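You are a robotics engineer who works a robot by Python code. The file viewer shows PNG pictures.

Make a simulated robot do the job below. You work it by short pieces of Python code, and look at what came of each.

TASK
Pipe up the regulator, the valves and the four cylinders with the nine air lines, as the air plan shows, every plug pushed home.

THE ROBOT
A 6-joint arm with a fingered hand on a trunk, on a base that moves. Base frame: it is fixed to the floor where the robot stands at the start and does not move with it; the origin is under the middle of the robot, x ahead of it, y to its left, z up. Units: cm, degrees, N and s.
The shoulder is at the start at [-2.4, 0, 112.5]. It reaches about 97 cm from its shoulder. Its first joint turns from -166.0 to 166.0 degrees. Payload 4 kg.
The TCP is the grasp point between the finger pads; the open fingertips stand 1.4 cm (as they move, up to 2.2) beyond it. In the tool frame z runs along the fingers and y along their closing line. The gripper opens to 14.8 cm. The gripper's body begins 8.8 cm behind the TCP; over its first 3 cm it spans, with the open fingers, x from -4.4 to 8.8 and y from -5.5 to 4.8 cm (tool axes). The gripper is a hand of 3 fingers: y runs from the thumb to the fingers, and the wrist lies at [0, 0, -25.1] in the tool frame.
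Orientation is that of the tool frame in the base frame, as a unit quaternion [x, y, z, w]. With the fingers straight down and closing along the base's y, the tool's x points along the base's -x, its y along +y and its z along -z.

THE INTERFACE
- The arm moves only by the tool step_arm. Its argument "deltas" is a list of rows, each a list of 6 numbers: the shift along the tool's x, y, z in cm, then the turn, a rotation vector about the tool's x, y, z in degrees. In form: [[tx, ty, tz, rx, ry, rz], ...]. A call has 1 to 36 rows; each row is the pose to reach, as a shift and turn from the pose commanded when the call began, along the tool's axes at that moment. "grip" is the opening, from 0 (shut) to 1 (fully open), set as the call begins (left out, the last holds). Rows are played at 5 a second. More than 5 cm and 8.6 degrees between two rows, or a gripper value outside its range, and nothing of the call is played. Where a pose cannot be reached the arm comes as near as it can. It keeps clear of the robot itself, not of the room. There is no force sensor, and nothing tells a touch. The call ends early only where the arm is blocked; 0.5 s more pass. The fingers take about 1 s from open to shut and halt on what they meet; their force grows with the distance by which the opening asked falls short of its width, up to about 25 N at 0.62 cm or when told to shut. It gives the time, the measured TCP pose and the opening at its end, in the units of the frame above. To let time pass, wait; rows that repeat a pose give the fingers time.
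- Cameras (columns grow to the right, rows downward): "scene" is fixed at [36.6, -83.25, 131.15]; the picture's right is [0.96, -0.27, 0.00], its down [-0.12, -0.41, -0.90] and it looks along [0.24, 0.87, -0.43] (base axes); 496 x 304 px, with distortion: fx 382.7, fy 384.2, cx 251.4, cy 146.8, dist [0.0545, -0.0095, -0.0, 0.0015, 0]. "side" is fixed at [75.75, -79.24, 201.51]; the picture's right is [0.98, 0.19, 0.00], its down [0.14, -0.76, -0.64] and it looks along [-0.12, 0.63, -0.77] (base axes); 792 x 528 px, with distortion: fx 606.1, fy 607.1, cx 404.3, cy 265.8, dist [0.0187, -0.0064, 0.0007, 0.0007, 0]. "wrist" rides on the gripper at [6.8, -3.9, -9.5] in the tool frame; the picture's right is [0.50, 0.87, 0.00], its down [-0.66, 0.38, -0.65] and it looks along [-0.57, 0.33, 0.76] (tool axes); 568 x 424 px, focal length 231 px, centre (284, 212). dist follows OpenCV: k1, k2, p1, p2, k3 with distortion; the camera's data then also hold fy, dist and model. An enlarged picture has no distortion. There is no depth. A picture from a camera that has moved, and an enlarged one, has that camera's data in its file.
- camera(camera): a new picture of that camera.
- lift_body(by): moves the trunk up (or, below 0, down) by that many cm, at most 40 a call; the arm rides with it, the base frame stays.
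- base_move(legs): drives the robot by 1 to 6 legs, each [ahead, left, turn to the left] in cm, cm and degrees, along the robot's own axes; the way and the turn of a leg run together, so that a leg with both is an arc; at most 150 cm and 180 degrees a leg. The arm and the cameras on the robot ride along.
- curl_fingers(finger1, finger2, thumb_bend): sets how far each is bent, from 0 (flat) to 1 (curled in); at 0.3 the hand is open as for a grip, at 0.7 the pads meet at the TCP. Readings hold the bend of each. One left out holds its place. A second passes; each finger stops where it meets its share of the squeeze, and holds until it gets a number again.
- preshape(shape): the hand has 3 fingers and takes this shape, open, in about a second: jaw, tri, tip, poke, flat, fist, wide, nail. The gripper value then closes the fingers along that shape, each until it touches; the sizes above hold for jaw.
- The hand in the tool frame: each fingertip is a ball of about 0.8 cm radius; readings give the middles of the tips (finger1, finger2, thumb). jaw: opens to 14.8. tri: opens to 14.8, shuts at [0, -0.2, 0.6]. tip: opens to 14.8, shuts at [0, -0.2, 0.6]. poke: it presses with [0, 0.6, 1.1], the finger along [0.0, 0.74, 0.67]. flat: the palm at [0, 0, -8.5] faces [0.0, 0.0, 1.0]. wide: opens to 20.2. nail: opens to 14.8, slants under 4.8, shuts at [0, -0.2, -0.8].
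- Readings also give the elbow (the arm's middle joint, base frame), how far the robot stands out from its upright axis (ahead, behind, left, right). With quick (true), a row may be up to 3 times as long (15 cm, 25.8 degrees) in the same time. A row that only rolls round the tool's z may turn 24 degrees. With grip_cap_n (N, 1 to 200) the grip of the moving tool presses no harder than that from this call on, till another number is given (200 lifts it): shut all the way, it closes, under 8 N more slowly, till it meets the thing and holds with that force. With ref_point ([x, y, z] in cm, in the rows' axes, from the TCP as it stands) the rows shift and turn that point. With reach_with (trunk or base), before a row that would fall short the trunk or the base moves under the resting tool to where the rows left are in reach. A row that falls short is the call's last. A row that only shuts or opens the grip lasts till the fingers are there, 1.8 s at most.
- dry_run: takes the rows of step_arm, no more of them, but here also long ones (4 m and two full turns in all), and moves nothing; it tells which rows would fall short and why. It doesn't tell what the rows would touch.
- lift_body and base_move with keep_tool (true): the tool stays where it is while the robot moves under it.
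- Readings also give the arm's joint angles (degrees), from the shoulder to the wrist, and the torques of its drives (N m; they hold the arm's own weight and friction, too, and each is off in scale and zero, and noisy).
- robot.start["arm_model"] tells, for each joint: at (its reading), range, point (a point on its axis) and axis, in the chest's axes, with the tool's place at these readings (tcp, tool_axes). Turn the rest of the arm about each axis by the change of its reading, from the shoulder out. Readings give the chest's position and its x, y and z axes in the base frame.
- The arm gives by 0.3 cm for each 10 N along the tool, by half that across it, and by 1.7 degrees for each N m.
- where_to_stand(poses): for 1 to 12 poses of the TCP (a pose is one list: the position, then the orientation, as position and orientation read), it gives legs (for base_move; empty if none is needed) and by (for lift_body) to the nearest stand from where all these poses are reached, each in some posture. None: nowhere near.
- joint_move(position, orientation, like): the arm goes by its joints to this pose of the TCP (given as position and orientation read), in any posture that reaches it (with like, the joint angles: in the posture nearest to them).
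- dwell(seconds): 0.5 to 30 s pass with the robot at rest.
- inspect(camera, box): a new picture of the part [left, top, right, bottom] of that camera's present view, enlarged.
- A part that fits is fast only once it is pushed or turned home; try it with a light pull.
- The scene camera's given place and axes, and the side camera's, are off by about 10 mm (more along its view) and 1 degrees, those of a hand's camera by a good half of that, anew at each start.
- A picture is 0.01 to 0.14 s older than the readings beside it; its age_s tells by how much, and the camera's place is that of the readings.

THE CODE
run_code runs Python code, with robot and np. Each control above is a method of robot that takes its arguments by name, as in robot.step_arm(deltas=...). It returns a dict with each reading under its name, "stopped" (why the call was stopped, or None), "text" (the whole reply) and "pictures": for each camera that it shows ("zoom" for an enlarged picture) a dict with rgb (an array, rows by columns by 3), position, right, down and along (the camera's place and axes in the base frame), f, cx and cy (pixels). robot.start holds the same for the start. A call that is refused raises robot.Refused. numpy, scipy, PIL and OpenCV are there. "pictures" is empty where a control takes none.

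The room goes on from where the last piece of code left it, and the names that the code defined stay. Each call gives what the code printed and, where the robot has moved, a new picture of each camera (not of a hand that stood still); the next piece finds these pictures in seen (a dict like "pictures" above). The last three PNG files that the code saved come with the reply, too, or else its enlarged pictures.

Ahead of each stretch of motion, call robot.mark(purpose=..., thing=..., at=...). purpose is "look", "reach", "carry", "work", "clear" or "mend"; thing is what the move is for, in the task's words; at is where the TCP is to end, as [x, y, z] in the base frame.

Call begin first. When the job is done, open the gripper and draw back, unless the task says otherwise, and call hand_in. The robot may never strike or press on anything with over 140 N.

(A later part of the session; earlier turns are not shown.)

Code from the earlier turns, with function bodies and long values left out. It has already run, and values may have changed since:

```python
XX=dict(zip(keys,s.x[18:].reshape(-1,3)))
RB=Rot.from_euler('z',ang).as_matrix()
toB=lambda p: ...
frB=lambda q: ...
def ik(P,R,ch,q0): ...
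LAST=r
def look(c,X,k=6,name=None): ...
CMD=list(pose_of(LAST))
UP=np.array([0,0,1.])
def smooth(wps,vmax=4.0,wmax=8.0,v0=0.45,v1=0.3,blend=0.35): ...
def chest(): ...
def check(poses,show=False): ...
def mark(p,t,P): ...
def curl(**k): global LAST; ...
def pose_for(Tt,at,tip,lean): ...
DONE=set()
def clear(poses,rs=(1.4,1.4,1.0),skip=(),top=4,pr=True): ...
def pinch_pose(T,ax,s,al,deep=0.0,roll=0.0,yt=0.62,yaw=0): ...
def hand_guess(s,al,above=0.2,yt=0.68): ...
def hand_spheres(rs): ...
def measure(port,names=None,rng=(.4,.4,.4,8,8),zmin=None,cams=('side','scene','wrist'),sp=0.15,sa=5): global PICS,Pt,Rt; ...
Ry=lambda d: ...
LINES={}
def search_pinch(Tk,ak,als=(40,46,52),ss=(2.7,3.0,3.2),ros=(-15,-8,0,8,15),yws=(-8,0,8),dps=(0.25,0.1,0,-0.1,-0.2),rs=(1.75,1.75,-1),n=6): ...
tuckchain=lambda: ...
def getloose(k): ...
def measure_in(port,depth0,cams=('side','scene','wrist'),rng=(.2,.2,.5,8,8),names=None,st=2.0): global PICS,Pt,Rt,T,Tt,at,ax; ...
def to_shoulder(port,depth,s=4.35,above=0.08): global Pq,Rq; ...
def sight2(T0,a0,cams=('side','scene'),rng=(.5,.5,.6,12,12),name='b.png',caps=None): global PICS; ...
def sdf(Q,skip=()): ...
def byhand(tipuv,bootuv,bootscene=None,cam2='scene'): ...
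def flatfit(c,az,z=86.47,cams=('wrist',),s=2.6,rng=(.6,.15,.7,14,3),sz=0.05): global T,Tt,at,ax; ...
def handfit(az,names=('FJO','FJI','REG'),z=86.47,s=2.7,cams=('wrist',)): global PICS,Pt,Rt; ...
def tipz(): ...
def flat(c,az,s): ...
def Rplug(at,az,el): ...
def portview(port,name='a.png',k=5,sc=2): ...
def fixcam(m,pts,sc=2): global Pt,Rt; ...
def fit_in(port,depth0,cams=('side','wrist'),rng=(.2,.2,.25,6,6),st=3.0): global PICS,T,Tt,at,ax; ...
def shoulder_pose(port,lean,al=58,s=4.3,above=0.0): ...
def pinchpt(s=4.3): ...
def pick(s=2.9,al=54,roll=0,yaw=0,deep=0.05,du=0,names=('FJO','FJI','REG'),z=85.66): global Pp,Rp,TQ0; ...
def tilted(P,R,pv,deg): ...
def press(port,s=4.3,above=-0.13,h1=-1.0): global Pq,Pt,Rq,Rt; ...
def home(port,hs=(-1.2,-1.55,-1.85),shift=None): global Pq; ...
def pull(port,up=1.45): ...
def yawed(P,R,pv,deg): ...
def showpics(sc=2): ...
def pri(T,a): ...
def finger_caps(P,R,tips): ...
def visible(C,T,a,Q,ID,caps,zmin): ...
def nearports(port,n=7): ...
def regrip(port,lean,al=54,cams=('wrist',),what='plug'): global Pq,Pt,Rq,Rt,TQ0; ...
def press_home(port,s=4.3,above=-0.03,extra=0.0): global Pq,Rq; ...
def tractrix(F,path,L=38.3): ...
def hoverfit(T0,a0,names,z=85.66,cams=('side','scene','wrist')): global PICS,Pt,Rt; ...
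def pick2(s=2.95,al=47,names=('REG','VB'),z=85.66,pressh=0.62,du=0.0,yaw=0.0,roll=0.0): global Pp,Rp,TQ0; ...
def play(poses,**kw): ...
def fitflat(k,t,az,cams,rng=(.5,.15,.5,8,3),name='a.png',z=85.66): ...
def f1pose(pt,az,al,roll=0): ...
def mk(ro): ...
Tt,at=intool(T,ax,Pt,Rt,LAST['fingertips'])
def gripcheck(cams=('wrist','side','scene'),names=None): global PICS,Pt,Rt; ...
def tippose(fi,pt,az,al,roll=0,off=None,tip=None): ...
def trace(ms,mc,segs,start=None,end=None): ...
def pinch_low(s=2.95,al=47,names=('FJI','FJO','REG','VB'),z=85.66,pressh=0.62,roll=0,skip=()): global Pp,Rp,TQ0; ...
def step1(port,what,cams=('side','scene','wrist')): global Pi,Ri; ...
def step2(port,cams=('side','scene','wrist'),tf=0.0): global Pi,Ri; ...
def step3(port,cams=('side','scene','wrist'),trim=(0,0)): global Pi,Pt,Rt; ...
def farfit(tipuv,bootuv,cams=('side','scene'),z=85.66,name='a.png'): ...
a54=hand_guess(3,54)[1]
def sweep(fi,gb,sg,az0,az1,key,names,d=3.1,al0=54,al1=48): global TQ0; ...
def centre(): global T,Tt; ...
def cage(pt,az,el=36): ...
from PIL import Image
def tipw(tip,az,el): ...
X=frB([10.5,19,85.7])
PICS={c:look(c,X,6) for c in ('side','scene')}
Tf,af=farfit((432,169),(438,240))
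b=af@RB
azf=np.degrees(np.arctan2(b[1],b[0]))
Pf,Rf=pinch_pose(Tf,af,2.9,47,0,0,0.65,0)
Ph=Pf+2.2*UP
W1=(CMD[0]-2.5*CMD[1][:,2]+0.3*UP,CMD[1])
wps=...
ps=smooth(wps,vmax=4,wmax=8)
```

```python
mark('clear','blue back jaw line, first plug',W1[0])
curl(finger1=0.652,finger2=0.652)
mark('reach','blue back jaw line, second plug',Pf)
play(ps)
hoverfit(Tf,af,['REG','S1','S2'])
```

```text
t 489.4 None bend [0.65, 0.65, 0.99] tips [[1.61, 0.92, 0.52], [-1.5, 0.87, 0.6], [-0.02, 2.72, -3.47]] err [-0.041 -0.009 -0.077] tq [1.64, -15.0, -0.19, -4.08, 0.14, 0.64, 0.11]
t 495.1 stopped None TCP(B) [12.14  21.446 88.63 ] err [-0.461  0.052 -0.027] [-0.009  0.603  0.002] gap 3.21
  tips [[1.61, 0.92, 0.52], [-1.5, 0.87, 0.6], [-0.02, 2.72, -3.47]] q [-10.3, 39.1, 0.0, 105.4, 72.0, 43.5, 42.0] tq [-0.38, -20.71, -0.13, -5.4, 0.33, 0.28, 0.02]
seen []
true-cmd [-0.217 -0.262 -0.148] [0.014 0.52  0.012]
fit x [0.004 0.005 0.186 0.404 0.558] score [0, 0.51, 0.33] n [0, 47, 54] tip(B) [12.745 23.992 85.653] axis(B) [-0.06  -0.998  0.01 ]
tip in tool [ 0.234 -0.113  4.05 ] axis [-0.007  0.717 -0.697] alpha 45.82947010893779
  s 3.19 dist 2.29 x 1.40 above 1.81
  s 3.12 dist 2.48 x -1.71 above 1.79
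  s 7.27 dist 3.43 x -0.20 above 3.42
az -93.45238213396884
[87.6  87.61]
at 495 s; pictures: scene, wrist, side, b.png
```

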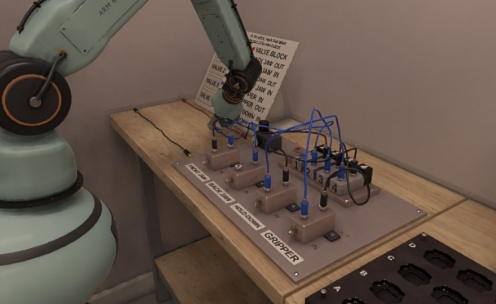

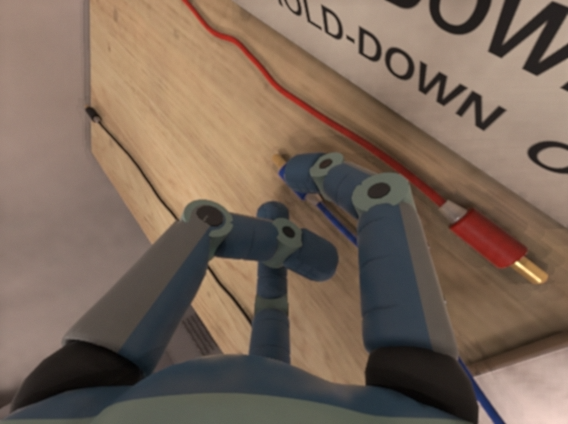

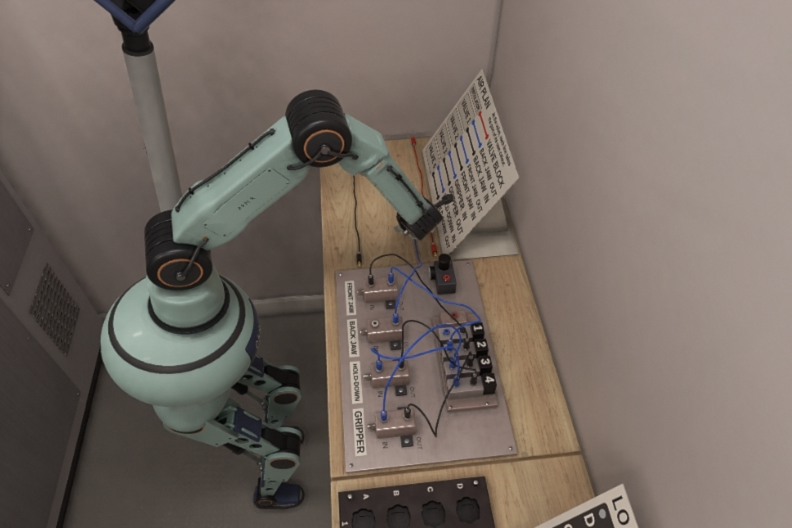

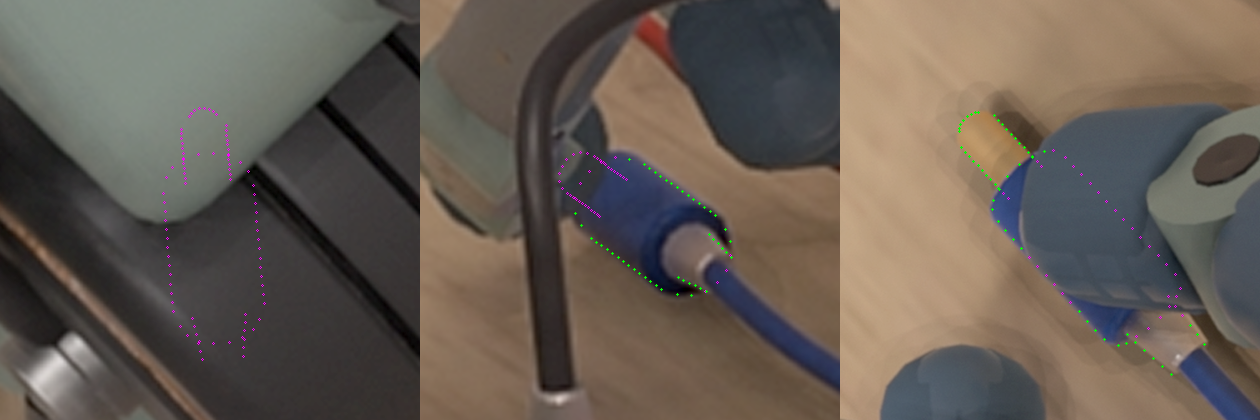

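```python
pick2(s=2.9,al=47,names=('REG','S1'))
```

```text
t 496.5 stopped None TCP(B) [12.568 21.441 86.76 ] err [-0.227 -0.039  0.342] [ 0.188  0.19  -0.015] gap 3.25
  tips [[1.42, 0.77, 0.6], [-1.43, 0.78, 0.47], [-0.02, 2.72, -3.47]] q [-10.4, 41.5, 0.0, 104.6, 73.9, 42.5, 39.7] tq [0.24, -13.7, -0.2, -2.0, -0.7, -1.23, 0.05]
F [ 1.063  0.518 12.099] [85.79 85.89]
t 497.5 None bend [0.69, 0.68, 1.0] tips [[1.1, 0.25, 0.48], [-1.22, 0.26, 0.56], [-0.01, 2.71, -3.72]] err [-0.476  0.069 -0.138] tq [0.07, -19.44, -0.44, -4.72, 0.02, 0.08, 0.03]
F [0.857 1.045 1.401] [85.75 85.7 ]
seen []
true-cmd [-0.35  -0.123 -0.195] [ 0.167  0.467 -0.037]
fit x [ 0.011 -0.005 -0.035 -0.962  0.183] score [0.34] n [57] tip(B) [12.588 24.339 85.651] axis(B) [-0.043 -0.999  0.003]
tip in tool [-0.033 -1.786  2.459] axis [ 0.017  0.727 -0.686] alpha 46.67833554538926
  s 2.86 dist 1.08 x 1.08 above 0.04
  s 2.77 dist 1.24 x -1.23 above -0.02
  s 7.51 dist 1.41 x -0.11 above 1.41
az -92.49062254825354
at 498 s; pictures: scene, wrist, side, b.png
```

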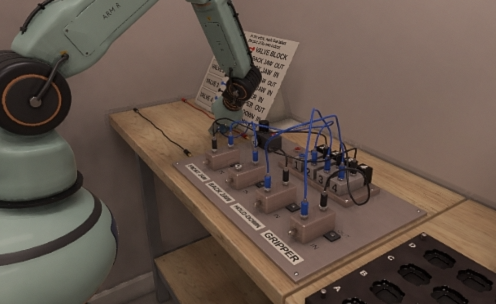

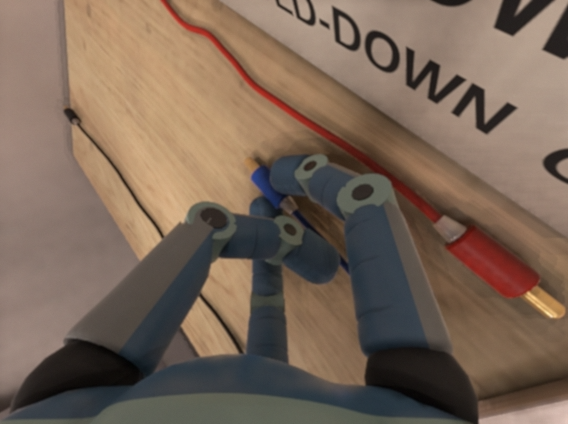

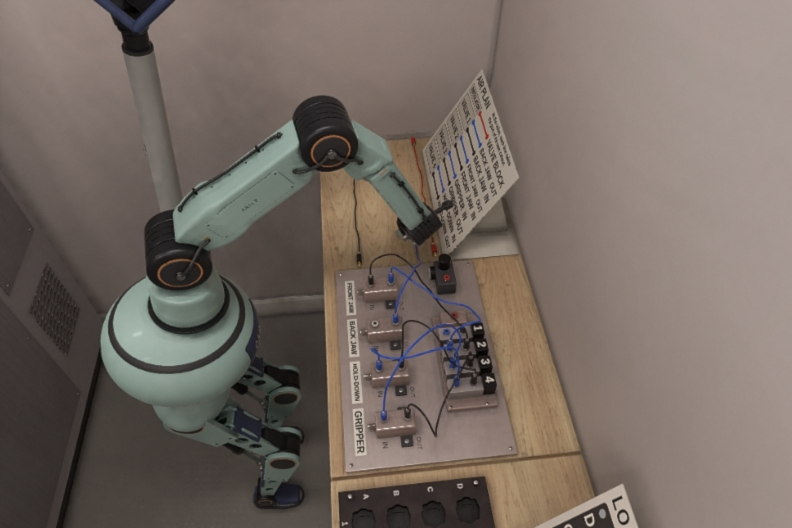

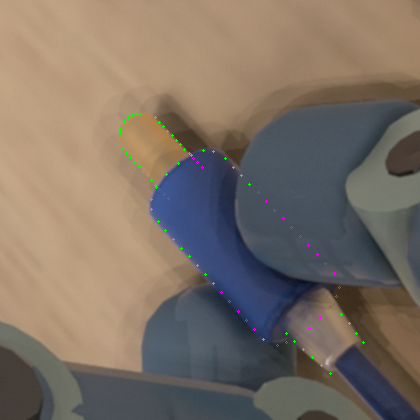

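```python
for lean in (50,60,70,80,90,100,110):
    P,R=pose_for(Tt,at,XX['V1b']-0.55*UP,lean);print('lean',lean)
    clear([(P,R)],(1.5,1.5,-1),top=6,skip=('portV1b',))
    Ts,as_=hand_guess(4.3,53,-0.13);P,R=pose_for(Ts,as_,XX['V1b']-1.2*UP,lean)
    check(smooth([(frB([14,8,104]),Rplug(at,(-93+lean-180)/2,45)),(P,R)]));clear([(P,R)],(1.5,1.5,-1),top=6,skip=('portV1b',))
```

```text
lean 50
clear: thm-lineb3 -0.95 @0 | f1m-linek3 -0.17 @0 | f1m-plugV2k 1.65 @0 | f2dT-linek1 1.73 @0 | f1dT-plugV2b 1.77 @0 | f1dT-portV1k 2.72 @0
rows 15 ik err 0.00 min [-14.  23.   0.  61. -35.  37.  47.] max [ -5.  57.   0. 105.  68.  97. 144.] end [ -5.  57.   0.  61. -35.  97. 144.]
clear: thm-lineb3 -0.82 @0 | f1d-linek3 -0.02 @0 | f1d-plugV2k 1.86 @0 | f1dT-plugV2b 1.98 @0 | f2dT-linek1 2.19 @0 | thm-portVB 2.94 @0
lean 60
clear: thm-lineb3 -0.80 @0 | thd-linek3 -0.22 @0 | f2dT-linek1 1.61 @0 | f1dT-plugV2b 1.95 @0 | f1d-plugV2k 1.97 @0 | f1dT-portV1k 2.58 @0
rows 15 ik err 0.00 min [-15.  23.   0.  70. -40.  37.  47.] max [ -7.  52.   0. 105.  68.  89. 143.] end [ -7.  52.   0.  70. -40.  89. 143.]
clear: thm-lineb3 -0.75 @0 | thd-linek3 0.17 @0 | f2dT-linek1 2.09 @0 | f1dT-plugV2b 2.18 @0 | f1d-plugV2k 2.19 @0 | wrist-25-sign 2.61 @0
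lean 70
clear: thm-lineb3 -0.72 @0 | thd-linek3 -0.44 @0 | f2dT-linek1 1.53 @0 | f1dT-plugV2b 2.16 @0 | f1d-plugV2k 2.31 @0 | f1dT-portV1k 2.45 @0
rows 14 ik err 0.00 min [-15.  23.   0.  79. -46.  38.  47.] max [ -9.  48.   0. 105.  67.  82. 142.] end [ -9.  48.   0.  79. -46.  82. 142.]
clear: thm-lineb3 -0.72 @0 | thd-linek3 -0.05 @0 | f2dT-linek1 2.01 @0 | f1dT-plugV2b 2.39 @0 | f1d-plugV2k 2.60 @0 | f1dT-portV1k 2.81 @0
lean 80
clear: thm-lineb3 -0.70 @0 | thd-linek3 -0.63 @0 | f2dT-linek1 1.48 @0 | f1dT-portV1k 2.35 @0 | f1dT-plugV2b 2.38 @0 | f1d-plugV2k 2.71 @0
rows 14 ik err 0.00 min [-15.  23.   0.  88. -52.  38.  47.] max [-10.  44.   0. 105.  67.  74. 142.] end [-10.  44.   0.  88. -52.  74. 142.]
clear: thm-lineb3 -0.79 @0 | thd-linek3 -0.26 @0 | f2dT-linek1 1.96 @0 | f1dT-plugV2b 2.61 @0 | f1dT-portV1k 2.74 @0 | f1d-plugV2k 3.05 @0
lean 90
clear: thm-linek3 -0.80 @0 | thm-lineb3 -0.62 @0 | f2dT-linek1 1.46 @0 | f1dT-portV1k 2.28 @0 | f1dT-plugV2b 2.62 @0 | f2dT-V1 2.76 @0
rows 14 ik err 0.00 min [-15.  22.   0.  94. -60.  38.  47.] max [-11.  40.   0. 104.  67.  67. 142.] end [-11.  40.   0.  97. -60.  67. 142.]
clear: thm-lineb3 -0.81 @0 | thm-linek3 -0.59 @0 | f2dT-linek1 1.94 @0 | f1dT-portV1k 2.69 @0 | f1dT-plugV2b 2.84 @0 | f1dT-plugV2k 3.25 @0
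lean 100
clear: thm-linek3 -1.10 @0 | thp-lineb3 -0.63 @0 | f2dT-linek1 1.47 @0 | f1dT-portV1k 2.24 @0 | f2dT-plugV2b 2.43 @0 | f2dT-V1 2.76 @0
rows 14 ik err 0.00 min [-15.  22.   0.  95. -69.  39.  47.] max [-11.  39.   0. 105.  66.  61. 144.] end [-12.  37.   0. 105. -69.  61. 144.]
clear: thm-linek3 -1.09 @0 | thp-lineb3 -0.91 @0 | f2dT-linek1 1.95 @0 | f2dT-plugV2b 2.61 @0 | f1dT-portV1k 2.68 @0 | f1dT-V1 3.31 @0
lean 110
clear: thp-lineb3 -0.38 @0 | thm-linek3 -0.31 @0 | f2dT-linek1 1.50 @0 | f2dT-plugV2b 2.20 @0 | f1dT-portV1k 2.23 @0 | f2dT-V1 2.76 @0
rows 15 ik err 0.00 min [-15.  22.   0.  95. -79.  39.  46.] max [-11.  39.   0. 113.  67.  56. 148.] end [-11.  34.   0. 113. -79.  55. 148.]
clear: thp-lineb3 -0.77 @0 | thm-linek3 -0.20 @0 | f2dT-linek1 1.97 @0 | f2dT-plugV2b 2.39 @0 | f1dT-portV1k 2.69 @0 | f1dT-V1 3.31 @0
at 498 s; pictures: none, as the robot has not moved
```

```python
lean=70
wps=[tipw([12.5,24.0,88.3],-93,3),tipw([12.3,21.5,94],-95,20),tipw([13.3,13,100],-100,48),tipw([15.5,3,102],-108,70)]
ps=smooth(wps,vmax=3,wmax=6.5);ok=check(ps);o=clear(ps,(1.5,1.5,-1),top=4,skip=('table',))
assert ok and o[0][1][0]>0.5
mark('carry','blue back jaw line, second plug to valve 1',pose_for(Tt,at,XX['V1b']+1.3*UP,lean)[0])
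play(ps);gripcheck()
```

```text
rows 14 ik err 0.00 min [-21.  23.   0.  79. -24.  37.  44.] max [-11.  40.   0. 106.  71.  81. 136.] end [-19.  31.   0.  79. -24.  81. 136.]
clear: f1m-loosered 2.71 @0 | f1m-sign 3.05 @0 | wrist-19-linek3 5.52 @0 | wrist-12-knob 6.14 @0
t 500.8 stopped None TCP(B) [ 15.363   2.452 104.92 ] err [ 0.024 -0.083 -0.079] [0.059 0.272 0.285] gap 3.45
  tips [[0.96, 0.34, 0.53], [-1.24, 0.66, 0.48], [-0.01, 2.71, -3.72]] q [-18.5, 31.1, 0.0, 78.7, -23.7, 81.0, 135.3] tq [-0.46, -20.32, -0.19, -8.02, -0.49, 0.23, 0.04]
seen ['VB']
pnp 1 maxerr 0.09 bad []
true-cmd [ 0.053 -0.214 -0.226] [-0.006  0.261  0.364]
fit x [-0.154 -0.355  0.049 -2.146  5.332] score [0.37, 0.33, 0.34] n [53, 28, 56] tip(B) [ 15.068   2.68  101.746] axis(B) [-0.007 -0.362  0.932]
tip in tool [-0.443 -1.573  2.595] axis [ 0.117  0.728 -0.676] alpha 47.46168027984551
  s 2.95 dist 1.09 x 1.06 above 0.21
  s 2.96 dist 1.15 x -1.14 above 0.03
  s 7.44 dist 1.77 x -0.44 above 1.70
moved in hand [-0.41   0.214  0.136] 5.728009400597563  tip-port [15.067 36.272 10.911] tilt [ -0.385 -20.765]
at 501 s; pictures: scene, wrist, side, b.png
```

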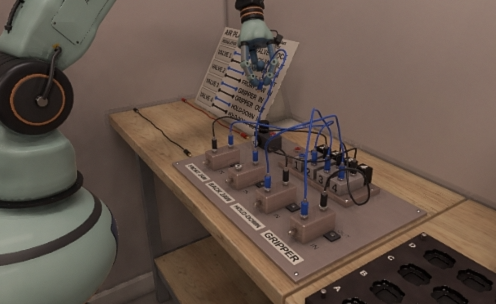

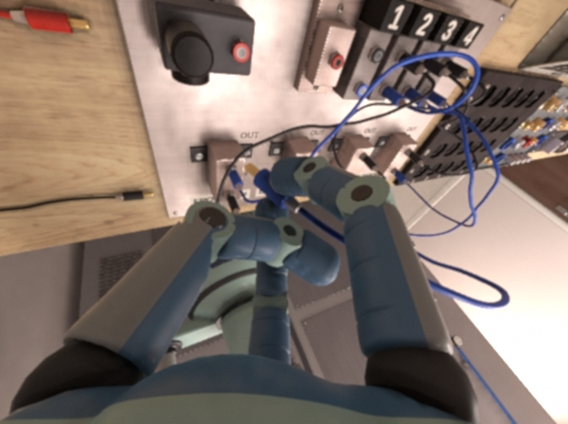

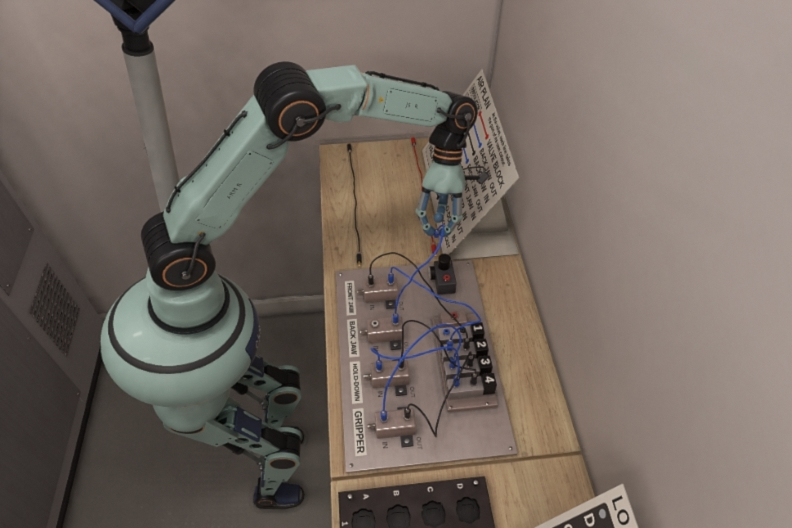

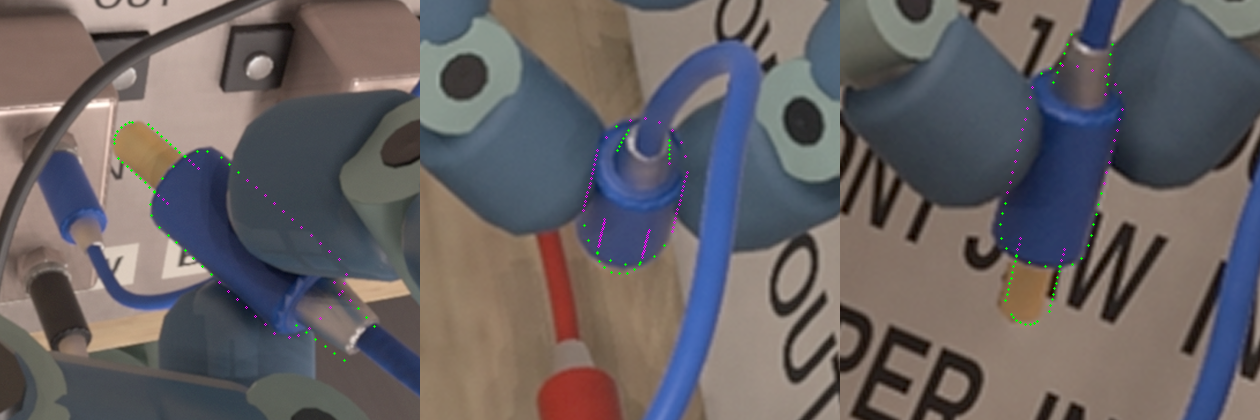

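```python
X=frB([11,-5,101]);PICS={'side':look('side',X,3.5),'scene':look('scene',X,2.2)};showpics()
```

```text
at 501 s; pictures: a.png, b.png
```

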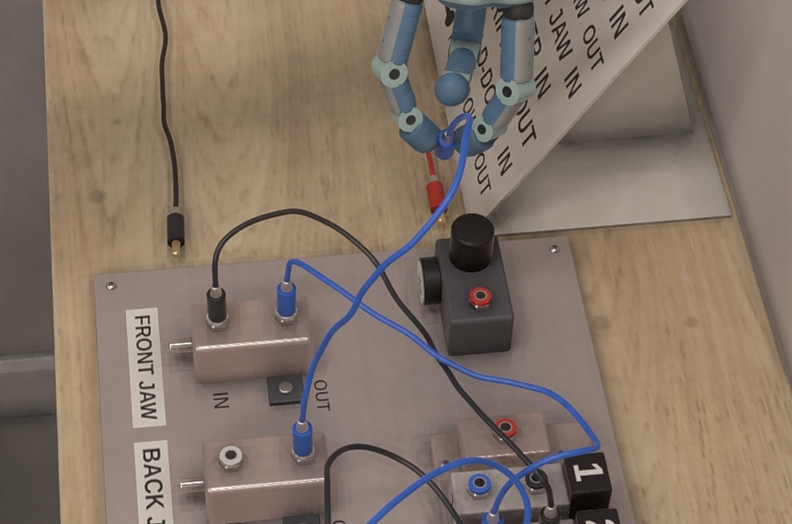

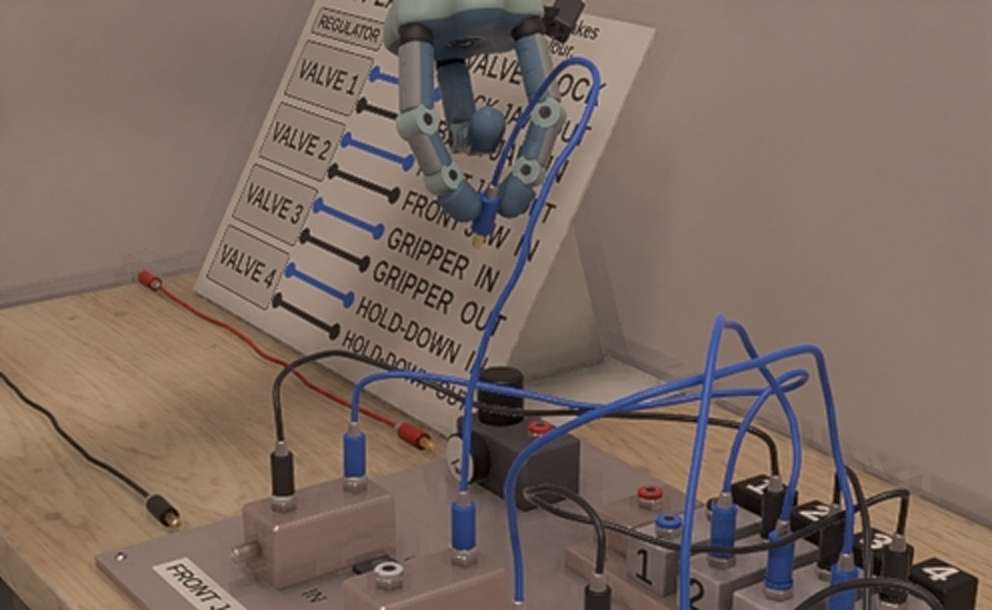

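```python
Ph,Rh=pose_for(Tt,at,XX['V1b']+1.5*UP,lean)
wps=[tipw([16.8,-8,101],-110,82),(Ph+6.3*UP+RB@[-0.4,-0.1,0],Rh),(Ph+3*UP+RB@[-0.5,-0.3,0],Rh),(Ph,Rh)]
ps=smooth(wps,vmax=2.6,wmax=6.5);ok=check(ps);o=clear(ps,(1.5,1.5,-1),top=6)
print([round(np.linalg.norm(toB(p+r@Tt)-np.vstack([LINES['k3'],LINES['b3']]),axis=1).min(),1) for p,r in ps])
assert ok and all(v[0]>0.5 for n,v in o if not n.startswith('line'))
play(ps);TQ0=list(LAST['joint torques'])
measure('V1b',sp=.35,sa=10,rng=(.7,.7,.5,14,14));m=portview('V1b')
```

```text
rows 11 ik err 0.00 min [-18.  32.   0.  76. -43.  78. 137.] max [ -7.  44.   0.  82. -25.  85. 148.] end [ -8.  44.   0.  81. -43.  78. 148.]
clear: f1d-linek3 -0.75 @10 | thm-lineb3 1.21 @10 | f1dT-plugV2b 2.64 @10 | f1d-plugV2k 3.00 @10 | f2dT-linek1 3.25 @10 | f2dT-portV1b 3.68 @10
[np.float64(9.4), np.float64(9.1), np.float64(8.0), np.float64(7.4), np.float64(6.5), np.float64(4.7), np.float64(3.2), np.float64(1.6), np.float64(1.8), np.float64(2.8), np.float64(3.6)]
t 503.4 stopped None TCP(B) [ 15.748 -14.263  95.28 ] err [-0.007  0.036 -0.104] [-0.193  0.168  0.021] gap 3.41
  tips [[0.96, 0.34, 0.53], [-1.24, 0.66, 0.48], [-0.01, 2.71, -3.72]] q [-7.5, 44.1, 0.0, 81.3, -42.8, 78.6, 148.0] tq [-0.41, -23.24, -0.22, -6.46, -0.56, 0.31, 0.11]
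seen ['V1b', 'V1k', 'VB']
pnp 3 maxerr 0.30 bad []
true-cmd [-0.002 -0.184 -0.132] [-0.105  0.17   0.055]
fit x [-0.133 -0.12  -0.072  0.885  1.456] score [0.36, 0.35, 0.21] n [44, 60, 53] tip(B) [ 15.138 -15.341  92.233] axis(B) [0.028 0.017 0.999]
tip in tool [-0.52  -1.481  2.786] axis [ 0.133  0.709 -0.693] alpha 46.14260952681515
  s 3.05 dist 1.14 x 1.07 above 0.34
  s 3.02 dist 1.14 x -1.12 above 0.15
  s 7.55 dist 1.79 x -0.49 above 1.71
moved in hand [-0.076  0.092  0.191] 1.703564628584881  tip-port [-0.161 -0.342  1.3  ] tilt [1.625 0.99 ]
at 504 s; pictures: scene, wrist, side, b.png, a.png
```

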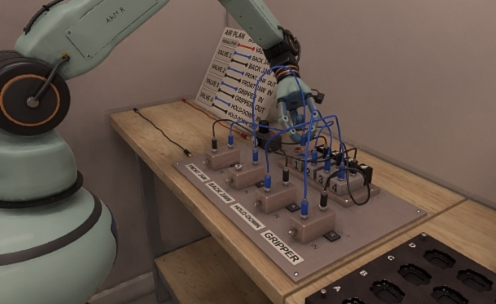

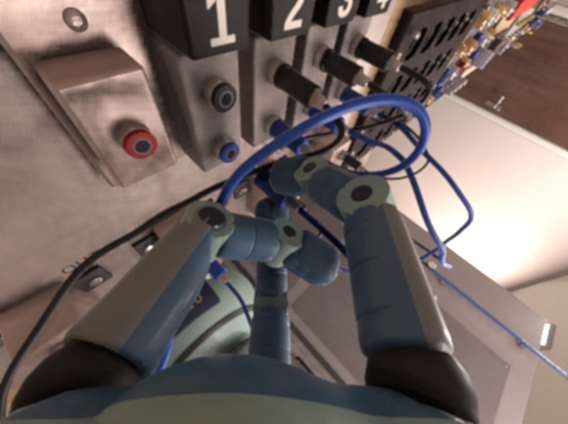

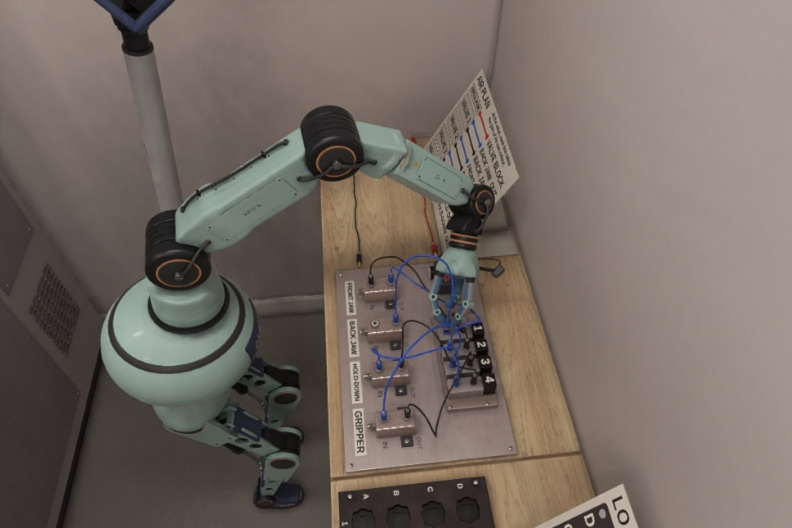

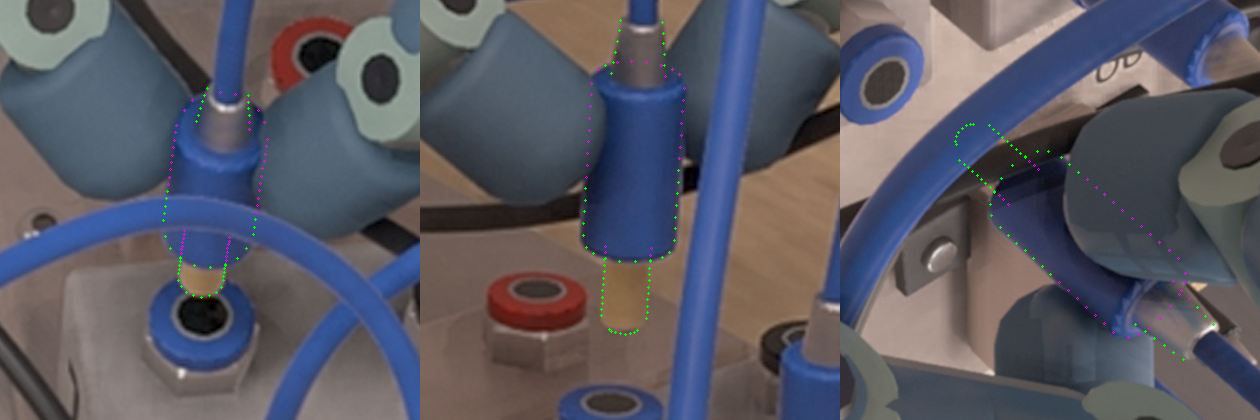

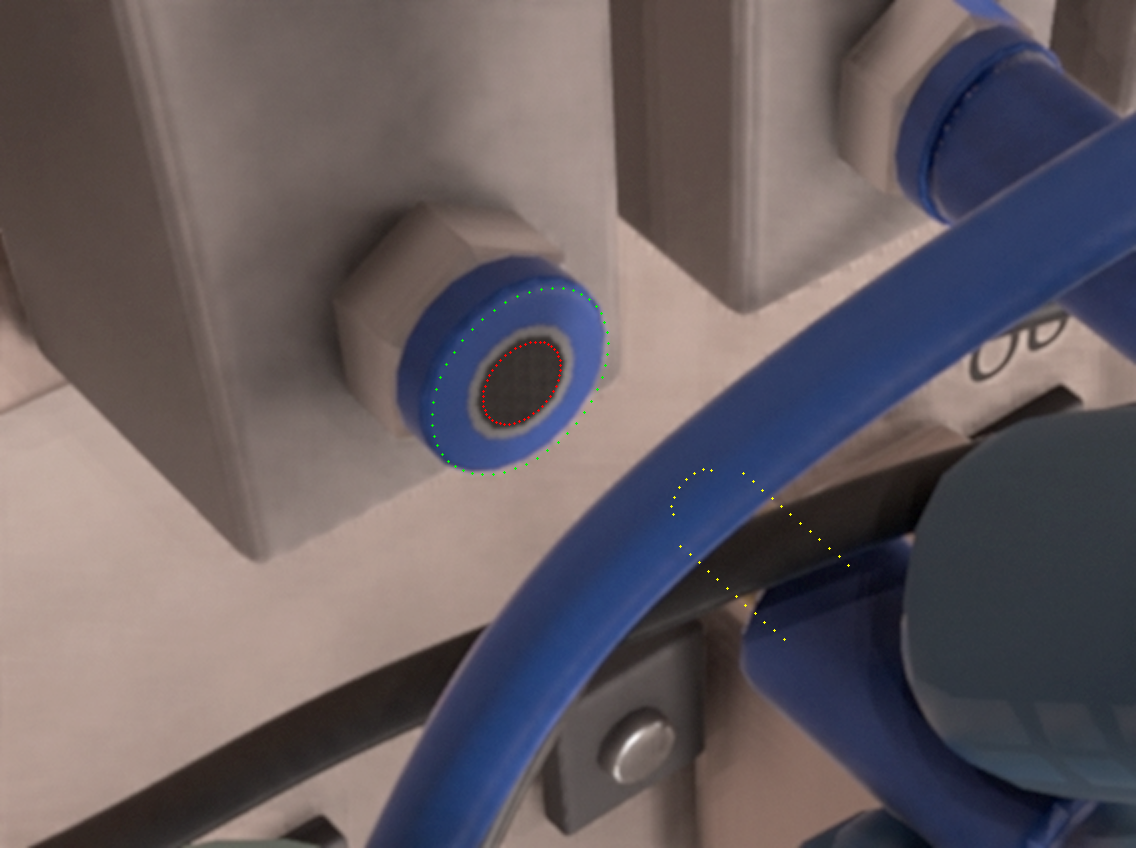

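```python
step1('V1b','blue back jaw line, second plug into valve 1 blue port')
```

```text
t 504.6 stopped None TCP(B) [ 15.608 -14.105  94.22 ] err [-0.219 -0.094 -0.198] [0.153 0.545 0.035] gap 3.41
  tips [[0.96, 0.34, 0.53], [-1.24, 0.66, 0.48], [-0.01, 2.71, -3.72]] q [-7.4, 43.9, 0.0, 82.3, -42.3, 76.3, 148.9] tq [0.09, -22.95, -0.05, -6.65, -0.52, 0.33, 0.12]
[0.11  0.269 0.229]
seen ['V1b', 'V1k', 'VB']
pnp 3 maxerr 0.44 bad []
true-cmd [-0.005 -0.238 -0.045] [0.073 0.388 0.122]
fit x [ 0.017  0.023 -0.041  0.123  0.097] score [0.42, 0.35, 0.25] n [43, 59, 52] tip(B) [ 15.303 -15.032  91.282] axis(B) [ 0.006 -0.001  1.   ]
tip in tool [-0.513 -1.527  2.8  ] axis [ 0.133  0.707 -0.695] alpha 45.99493187045447
  s 3.09 dist 1.11 x 1.06 above 0.31
  s 3.06 dist 1.15 x -1.13 above 0.12
  s 7.59 dist 1.76 x -0.51 above 1.67
moved in hand [ 0.007 -0.046  0.014] 0.15671871418367755  tip-port [ 0.004 -0.032  0.348] tilt [ 0.317 -0.056]
at 505 s; pictures: scene, wrist, side, b.png, a.png
```

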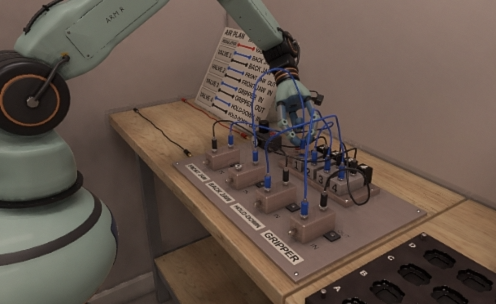

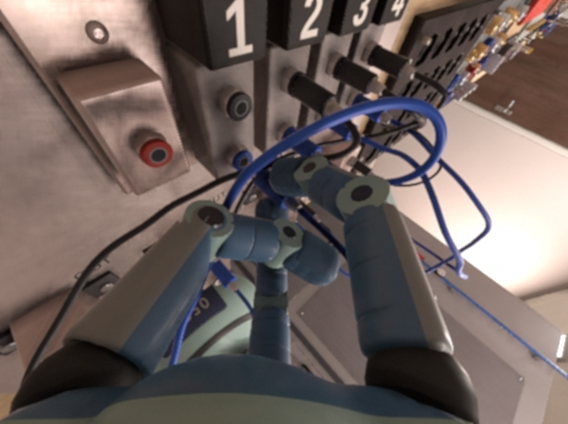

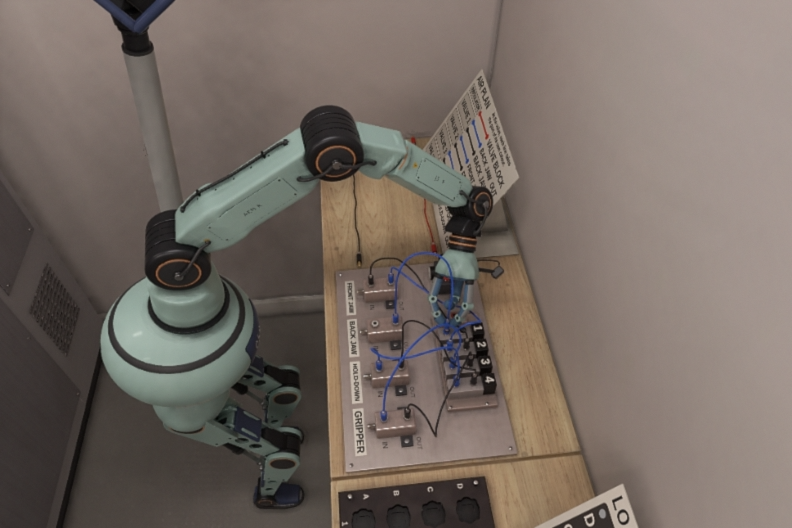

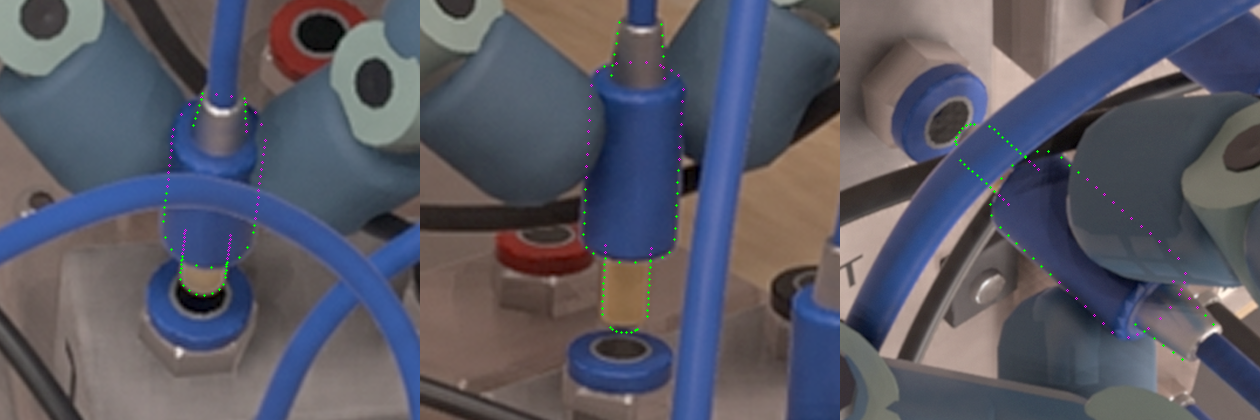

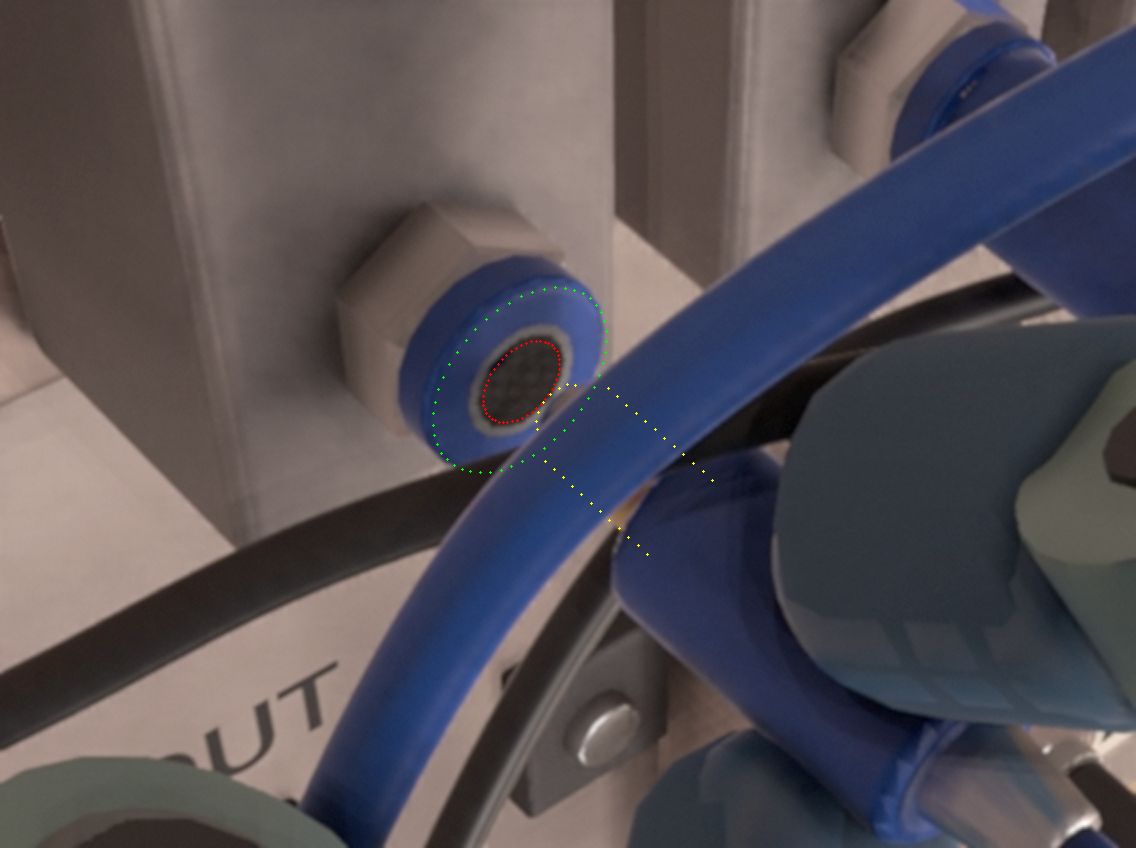

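```python
step2('V1b')
```

```text
t 505.9 stopped None TCP(B) [ 15.614 -13.95   93.82 ] err [-0.209  0.029 -0.099] [0.153 0.545 0.035] gap 3.4
  tips [[0.96, 0.34, 0.53], [-1.24, 0.66, 0.48], [-0.01, 2.71, -3.72]] q [-7.6, 44.4, 0.0, 82.4, -42.4, 75.9, 149.4] tq [-0.61, -23.3, -0.22, -6.59, -0.48, 0.37, 0.12]
[ 0.189 -0.545 -0.403]
seen ['V1k', 'VB']
pnp 2 maxerr 0.15 bad []
true-cmd [-0.032 -0.134 -0.047] [0.077 0.386 0.108]
fit x [-0.031 -0.036  0.032  0.376  0.663] score [0.32, 0.37, 0.27] n [34, 50, 43] tip(B) [ 15.223 -14.934  90.814] axis(B) [0.017 0.006 1.   ]
tip in tool [-0.536 -1.461  2.816] axis [ 0.141  0.698 -0.702] alpha 45.42738704931092
  s 3.07 dist 1.13 x 1.06 above 0.33
  s 3.02 dist 1.15 x -1.13 above 0.14
  s 7.57 dist 1.74 x -0.54 above 1.64
moved in hand [-0.023  0.066  0.016] 0.7621577781012332  tip-port [-0.077  0.065 -0.119] tilt [0.978 0.316]
at 506 s; pictures: scene, wrist, side, b.png, a.png
```

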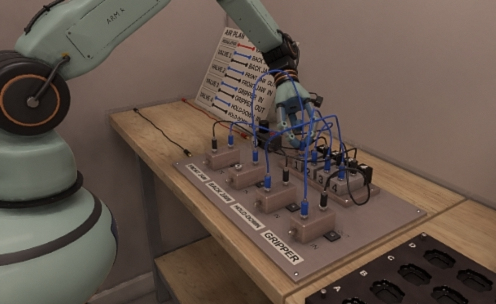

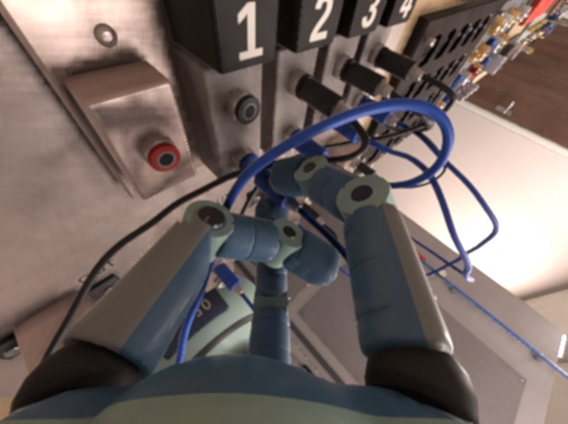

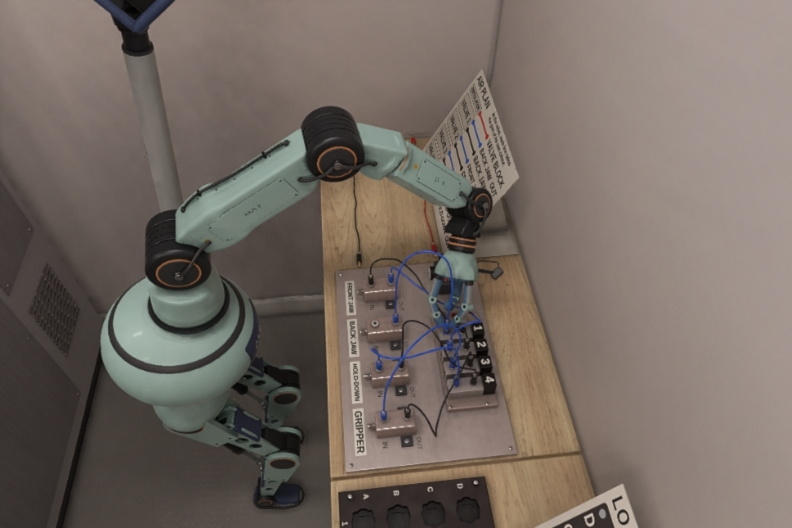

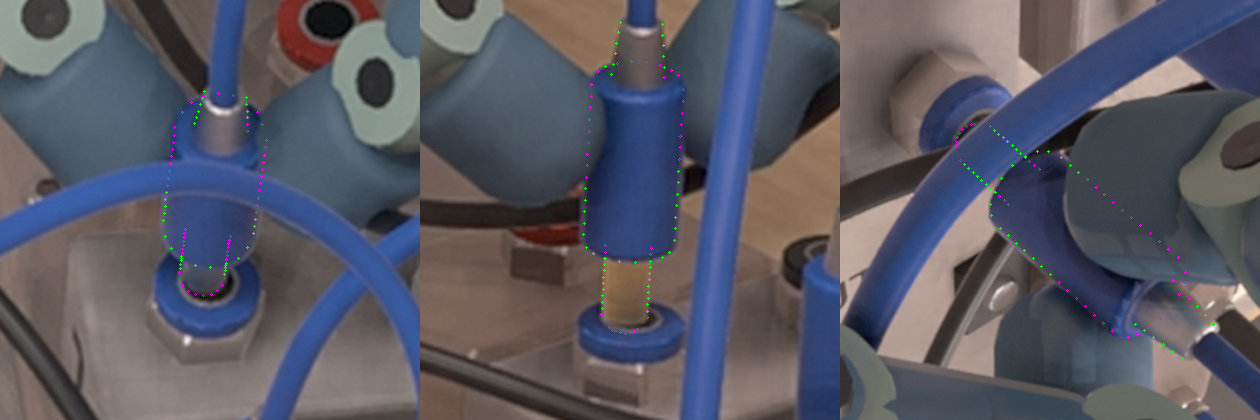

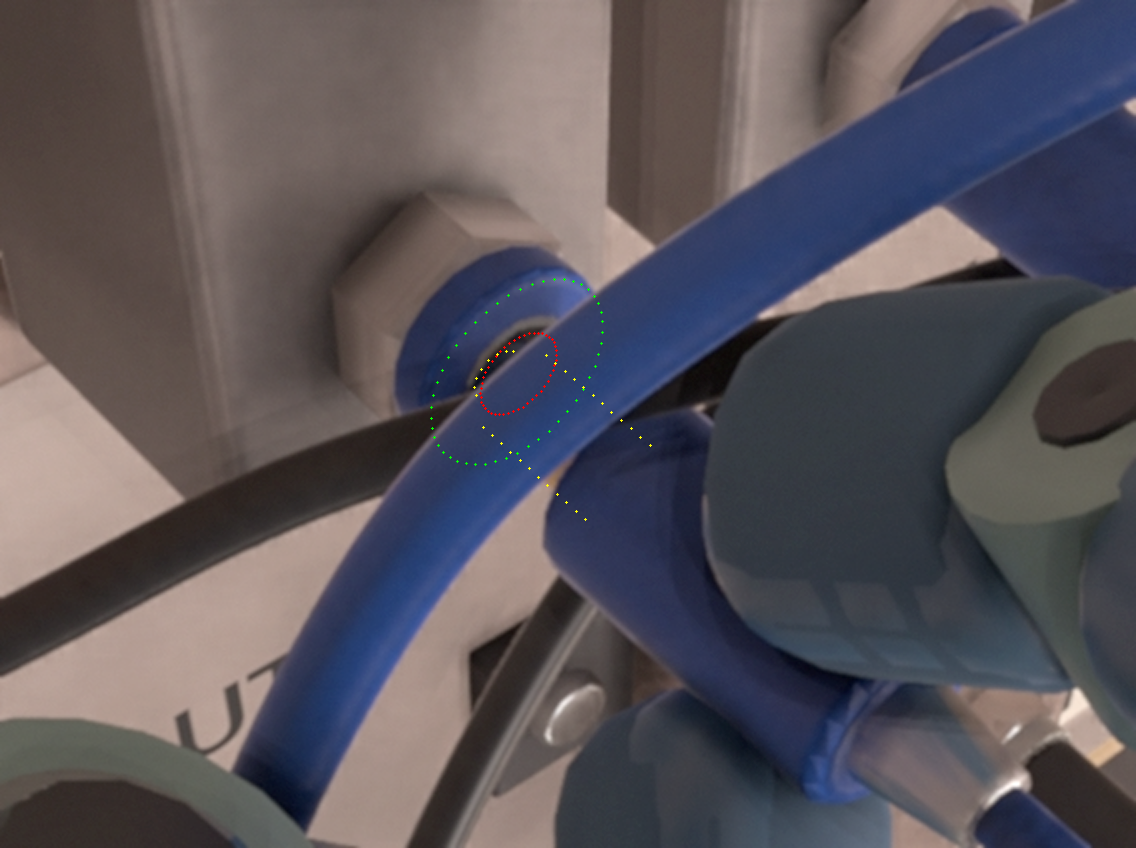

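```python
step3('V1b',trim=(0.07,-0.06))
```

```text
t 507.0 stopped None TCP(B) [ 15.789 -13.888  93.34 ] err [-0.103  0.15   0.121] [-0.039  0.456 -0.041] gap 3.37
  tips [[0.96, 0.34, 0.53], [-1.25, 0.83, 0.45], [-0.01, 2.71, -3.72]] q [-7.5, 45.0, 0.0, 82.2, -42.5, 75.6, 149.7] tq [0.2, -20.71, -0.08, -5.58, -0.14, -0.08, 0.13]
[0.558 0.914 4.202]
seen ['V1k', 'VB']
pnp 2 maxerr 0.23 bad []
true-cmd [-0.045 -0.111  0.088] [0.05  0.447 0.088]
fit x [-0.022 -0.021 -0.021 -0.661 -0.145] score [0.32, 0.38, 0.35] n [30, 43, 33] tip(B) [ 15.282 -15.008  90.362] axis(B) [-0.003 -0.012  1.   ]
tip in tool [-0.501 -1.363  2.761] axis [ 0.13   0.717 -0.685] alpha 46.75749349474984
  s 2.94 dist 1.17 x 1.08 above 0.43
  s 3.06 dist 1.17 x -1.15 above 0.15
  s 7.42 dist 1.93 x -0.47 above 1.85
tip-port [-0.018 -0.009 -0.571] tilt [-0.145 -0.661]
at 507 s; pictures: scene, wrist, side, b.png
```

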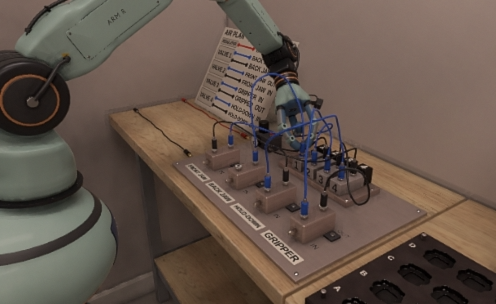

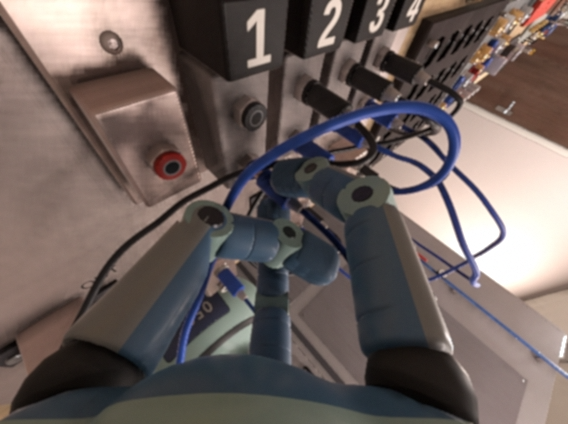

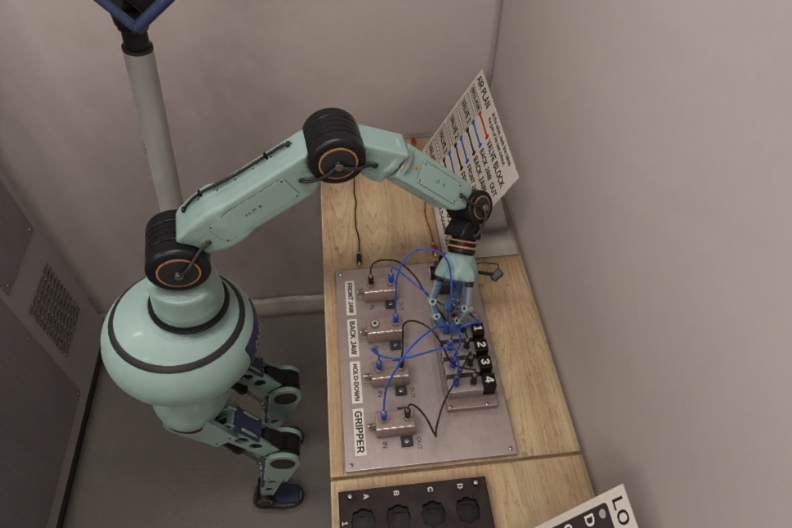

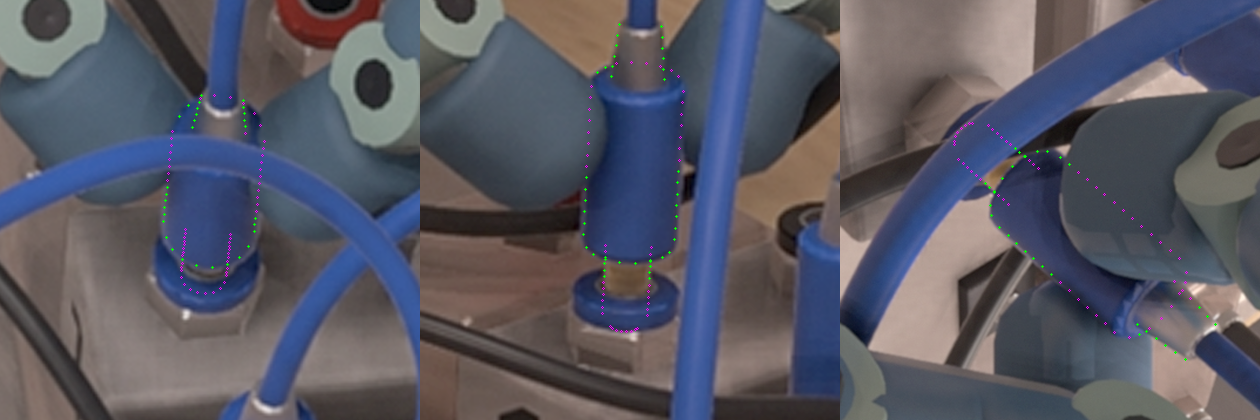

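```python
regrip('V1b',lean,53,('side','scene','wrist'),'blue back jaw line, second plug')
```

```text
rows 4 ik err 0.00 min [ -9.  46.   0.  80. -46.  77. 141.] max [ -8.  47.   0.  81. -43.  82. 148.] end [ -9.  47.   0.  80. -46.  82. 141.]
clear: f1d-plugV2k 2.32 @0 | f1dT-plugV2b 2.42 @0 | f1dT-portV1k 2.62 @0
t 508.2 None bend [0.64, 0.64, 0.99] tips [[1.58, 0.9, 0.53], [-1.69, 1.07, 0.62], [-0.05, 2.74, -3.45]] err [-0.23  -0.093 -0.119] tq [0.24, -22.68, -0.19, -6.75, -0.65, 0.41, 0.1]
t 509.5 stopped None TCP(B) [ 15.427 -14.457  94.38 ] err [-0.094 -0.075 -0.144] [ 0.17   0.433 -0.193] gap 3.23
  tips [[1.58, 0.9, 0.53], [-1.7, 1.06, 0.61], [-0.05, 2.74, -3.45]] q [-8.7, 47.4, 0.0, 79.7, -45.7, 82.3, 141.2] tq [-0.43, -22.29, -0.09, -6.6, -0.63, 0.52, 0.12]
seen ['VB']
pnp 1 maxerr 0.04 bad []
true-cmd [-0.116 -0.134 -0.229] [ 0.122  0.239 -0.17 ]
fit x [ 0.006 -0.009 -0.035 -0.569  0.332] score [0.32, 0.43, 0.33] n [47, 60, 60] tip(B) [ 15.284 -14.982  90.327] axis(B) [ 0.006 -0.01   1.   ]
tip in tool [ 0.065 -2.879  2.771] axis [ 0.004  0.803 -0.596] alpha 53.38740437974058
  s 4.38 dist 1.56 x 1.50 above -0.45
  s 4.44 dist 1.89 x -1.78 above -0.61
  s 8.22 dist 1.65 x -0.15 above 1.64
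tip-port [-0.016  0.018 -0.607] tilt [ 0.332 -0.569]
pinch point: s 4.11 above -0.22 side -0.08
at 509 s; pictures: scene, wrist, side, b.png
```

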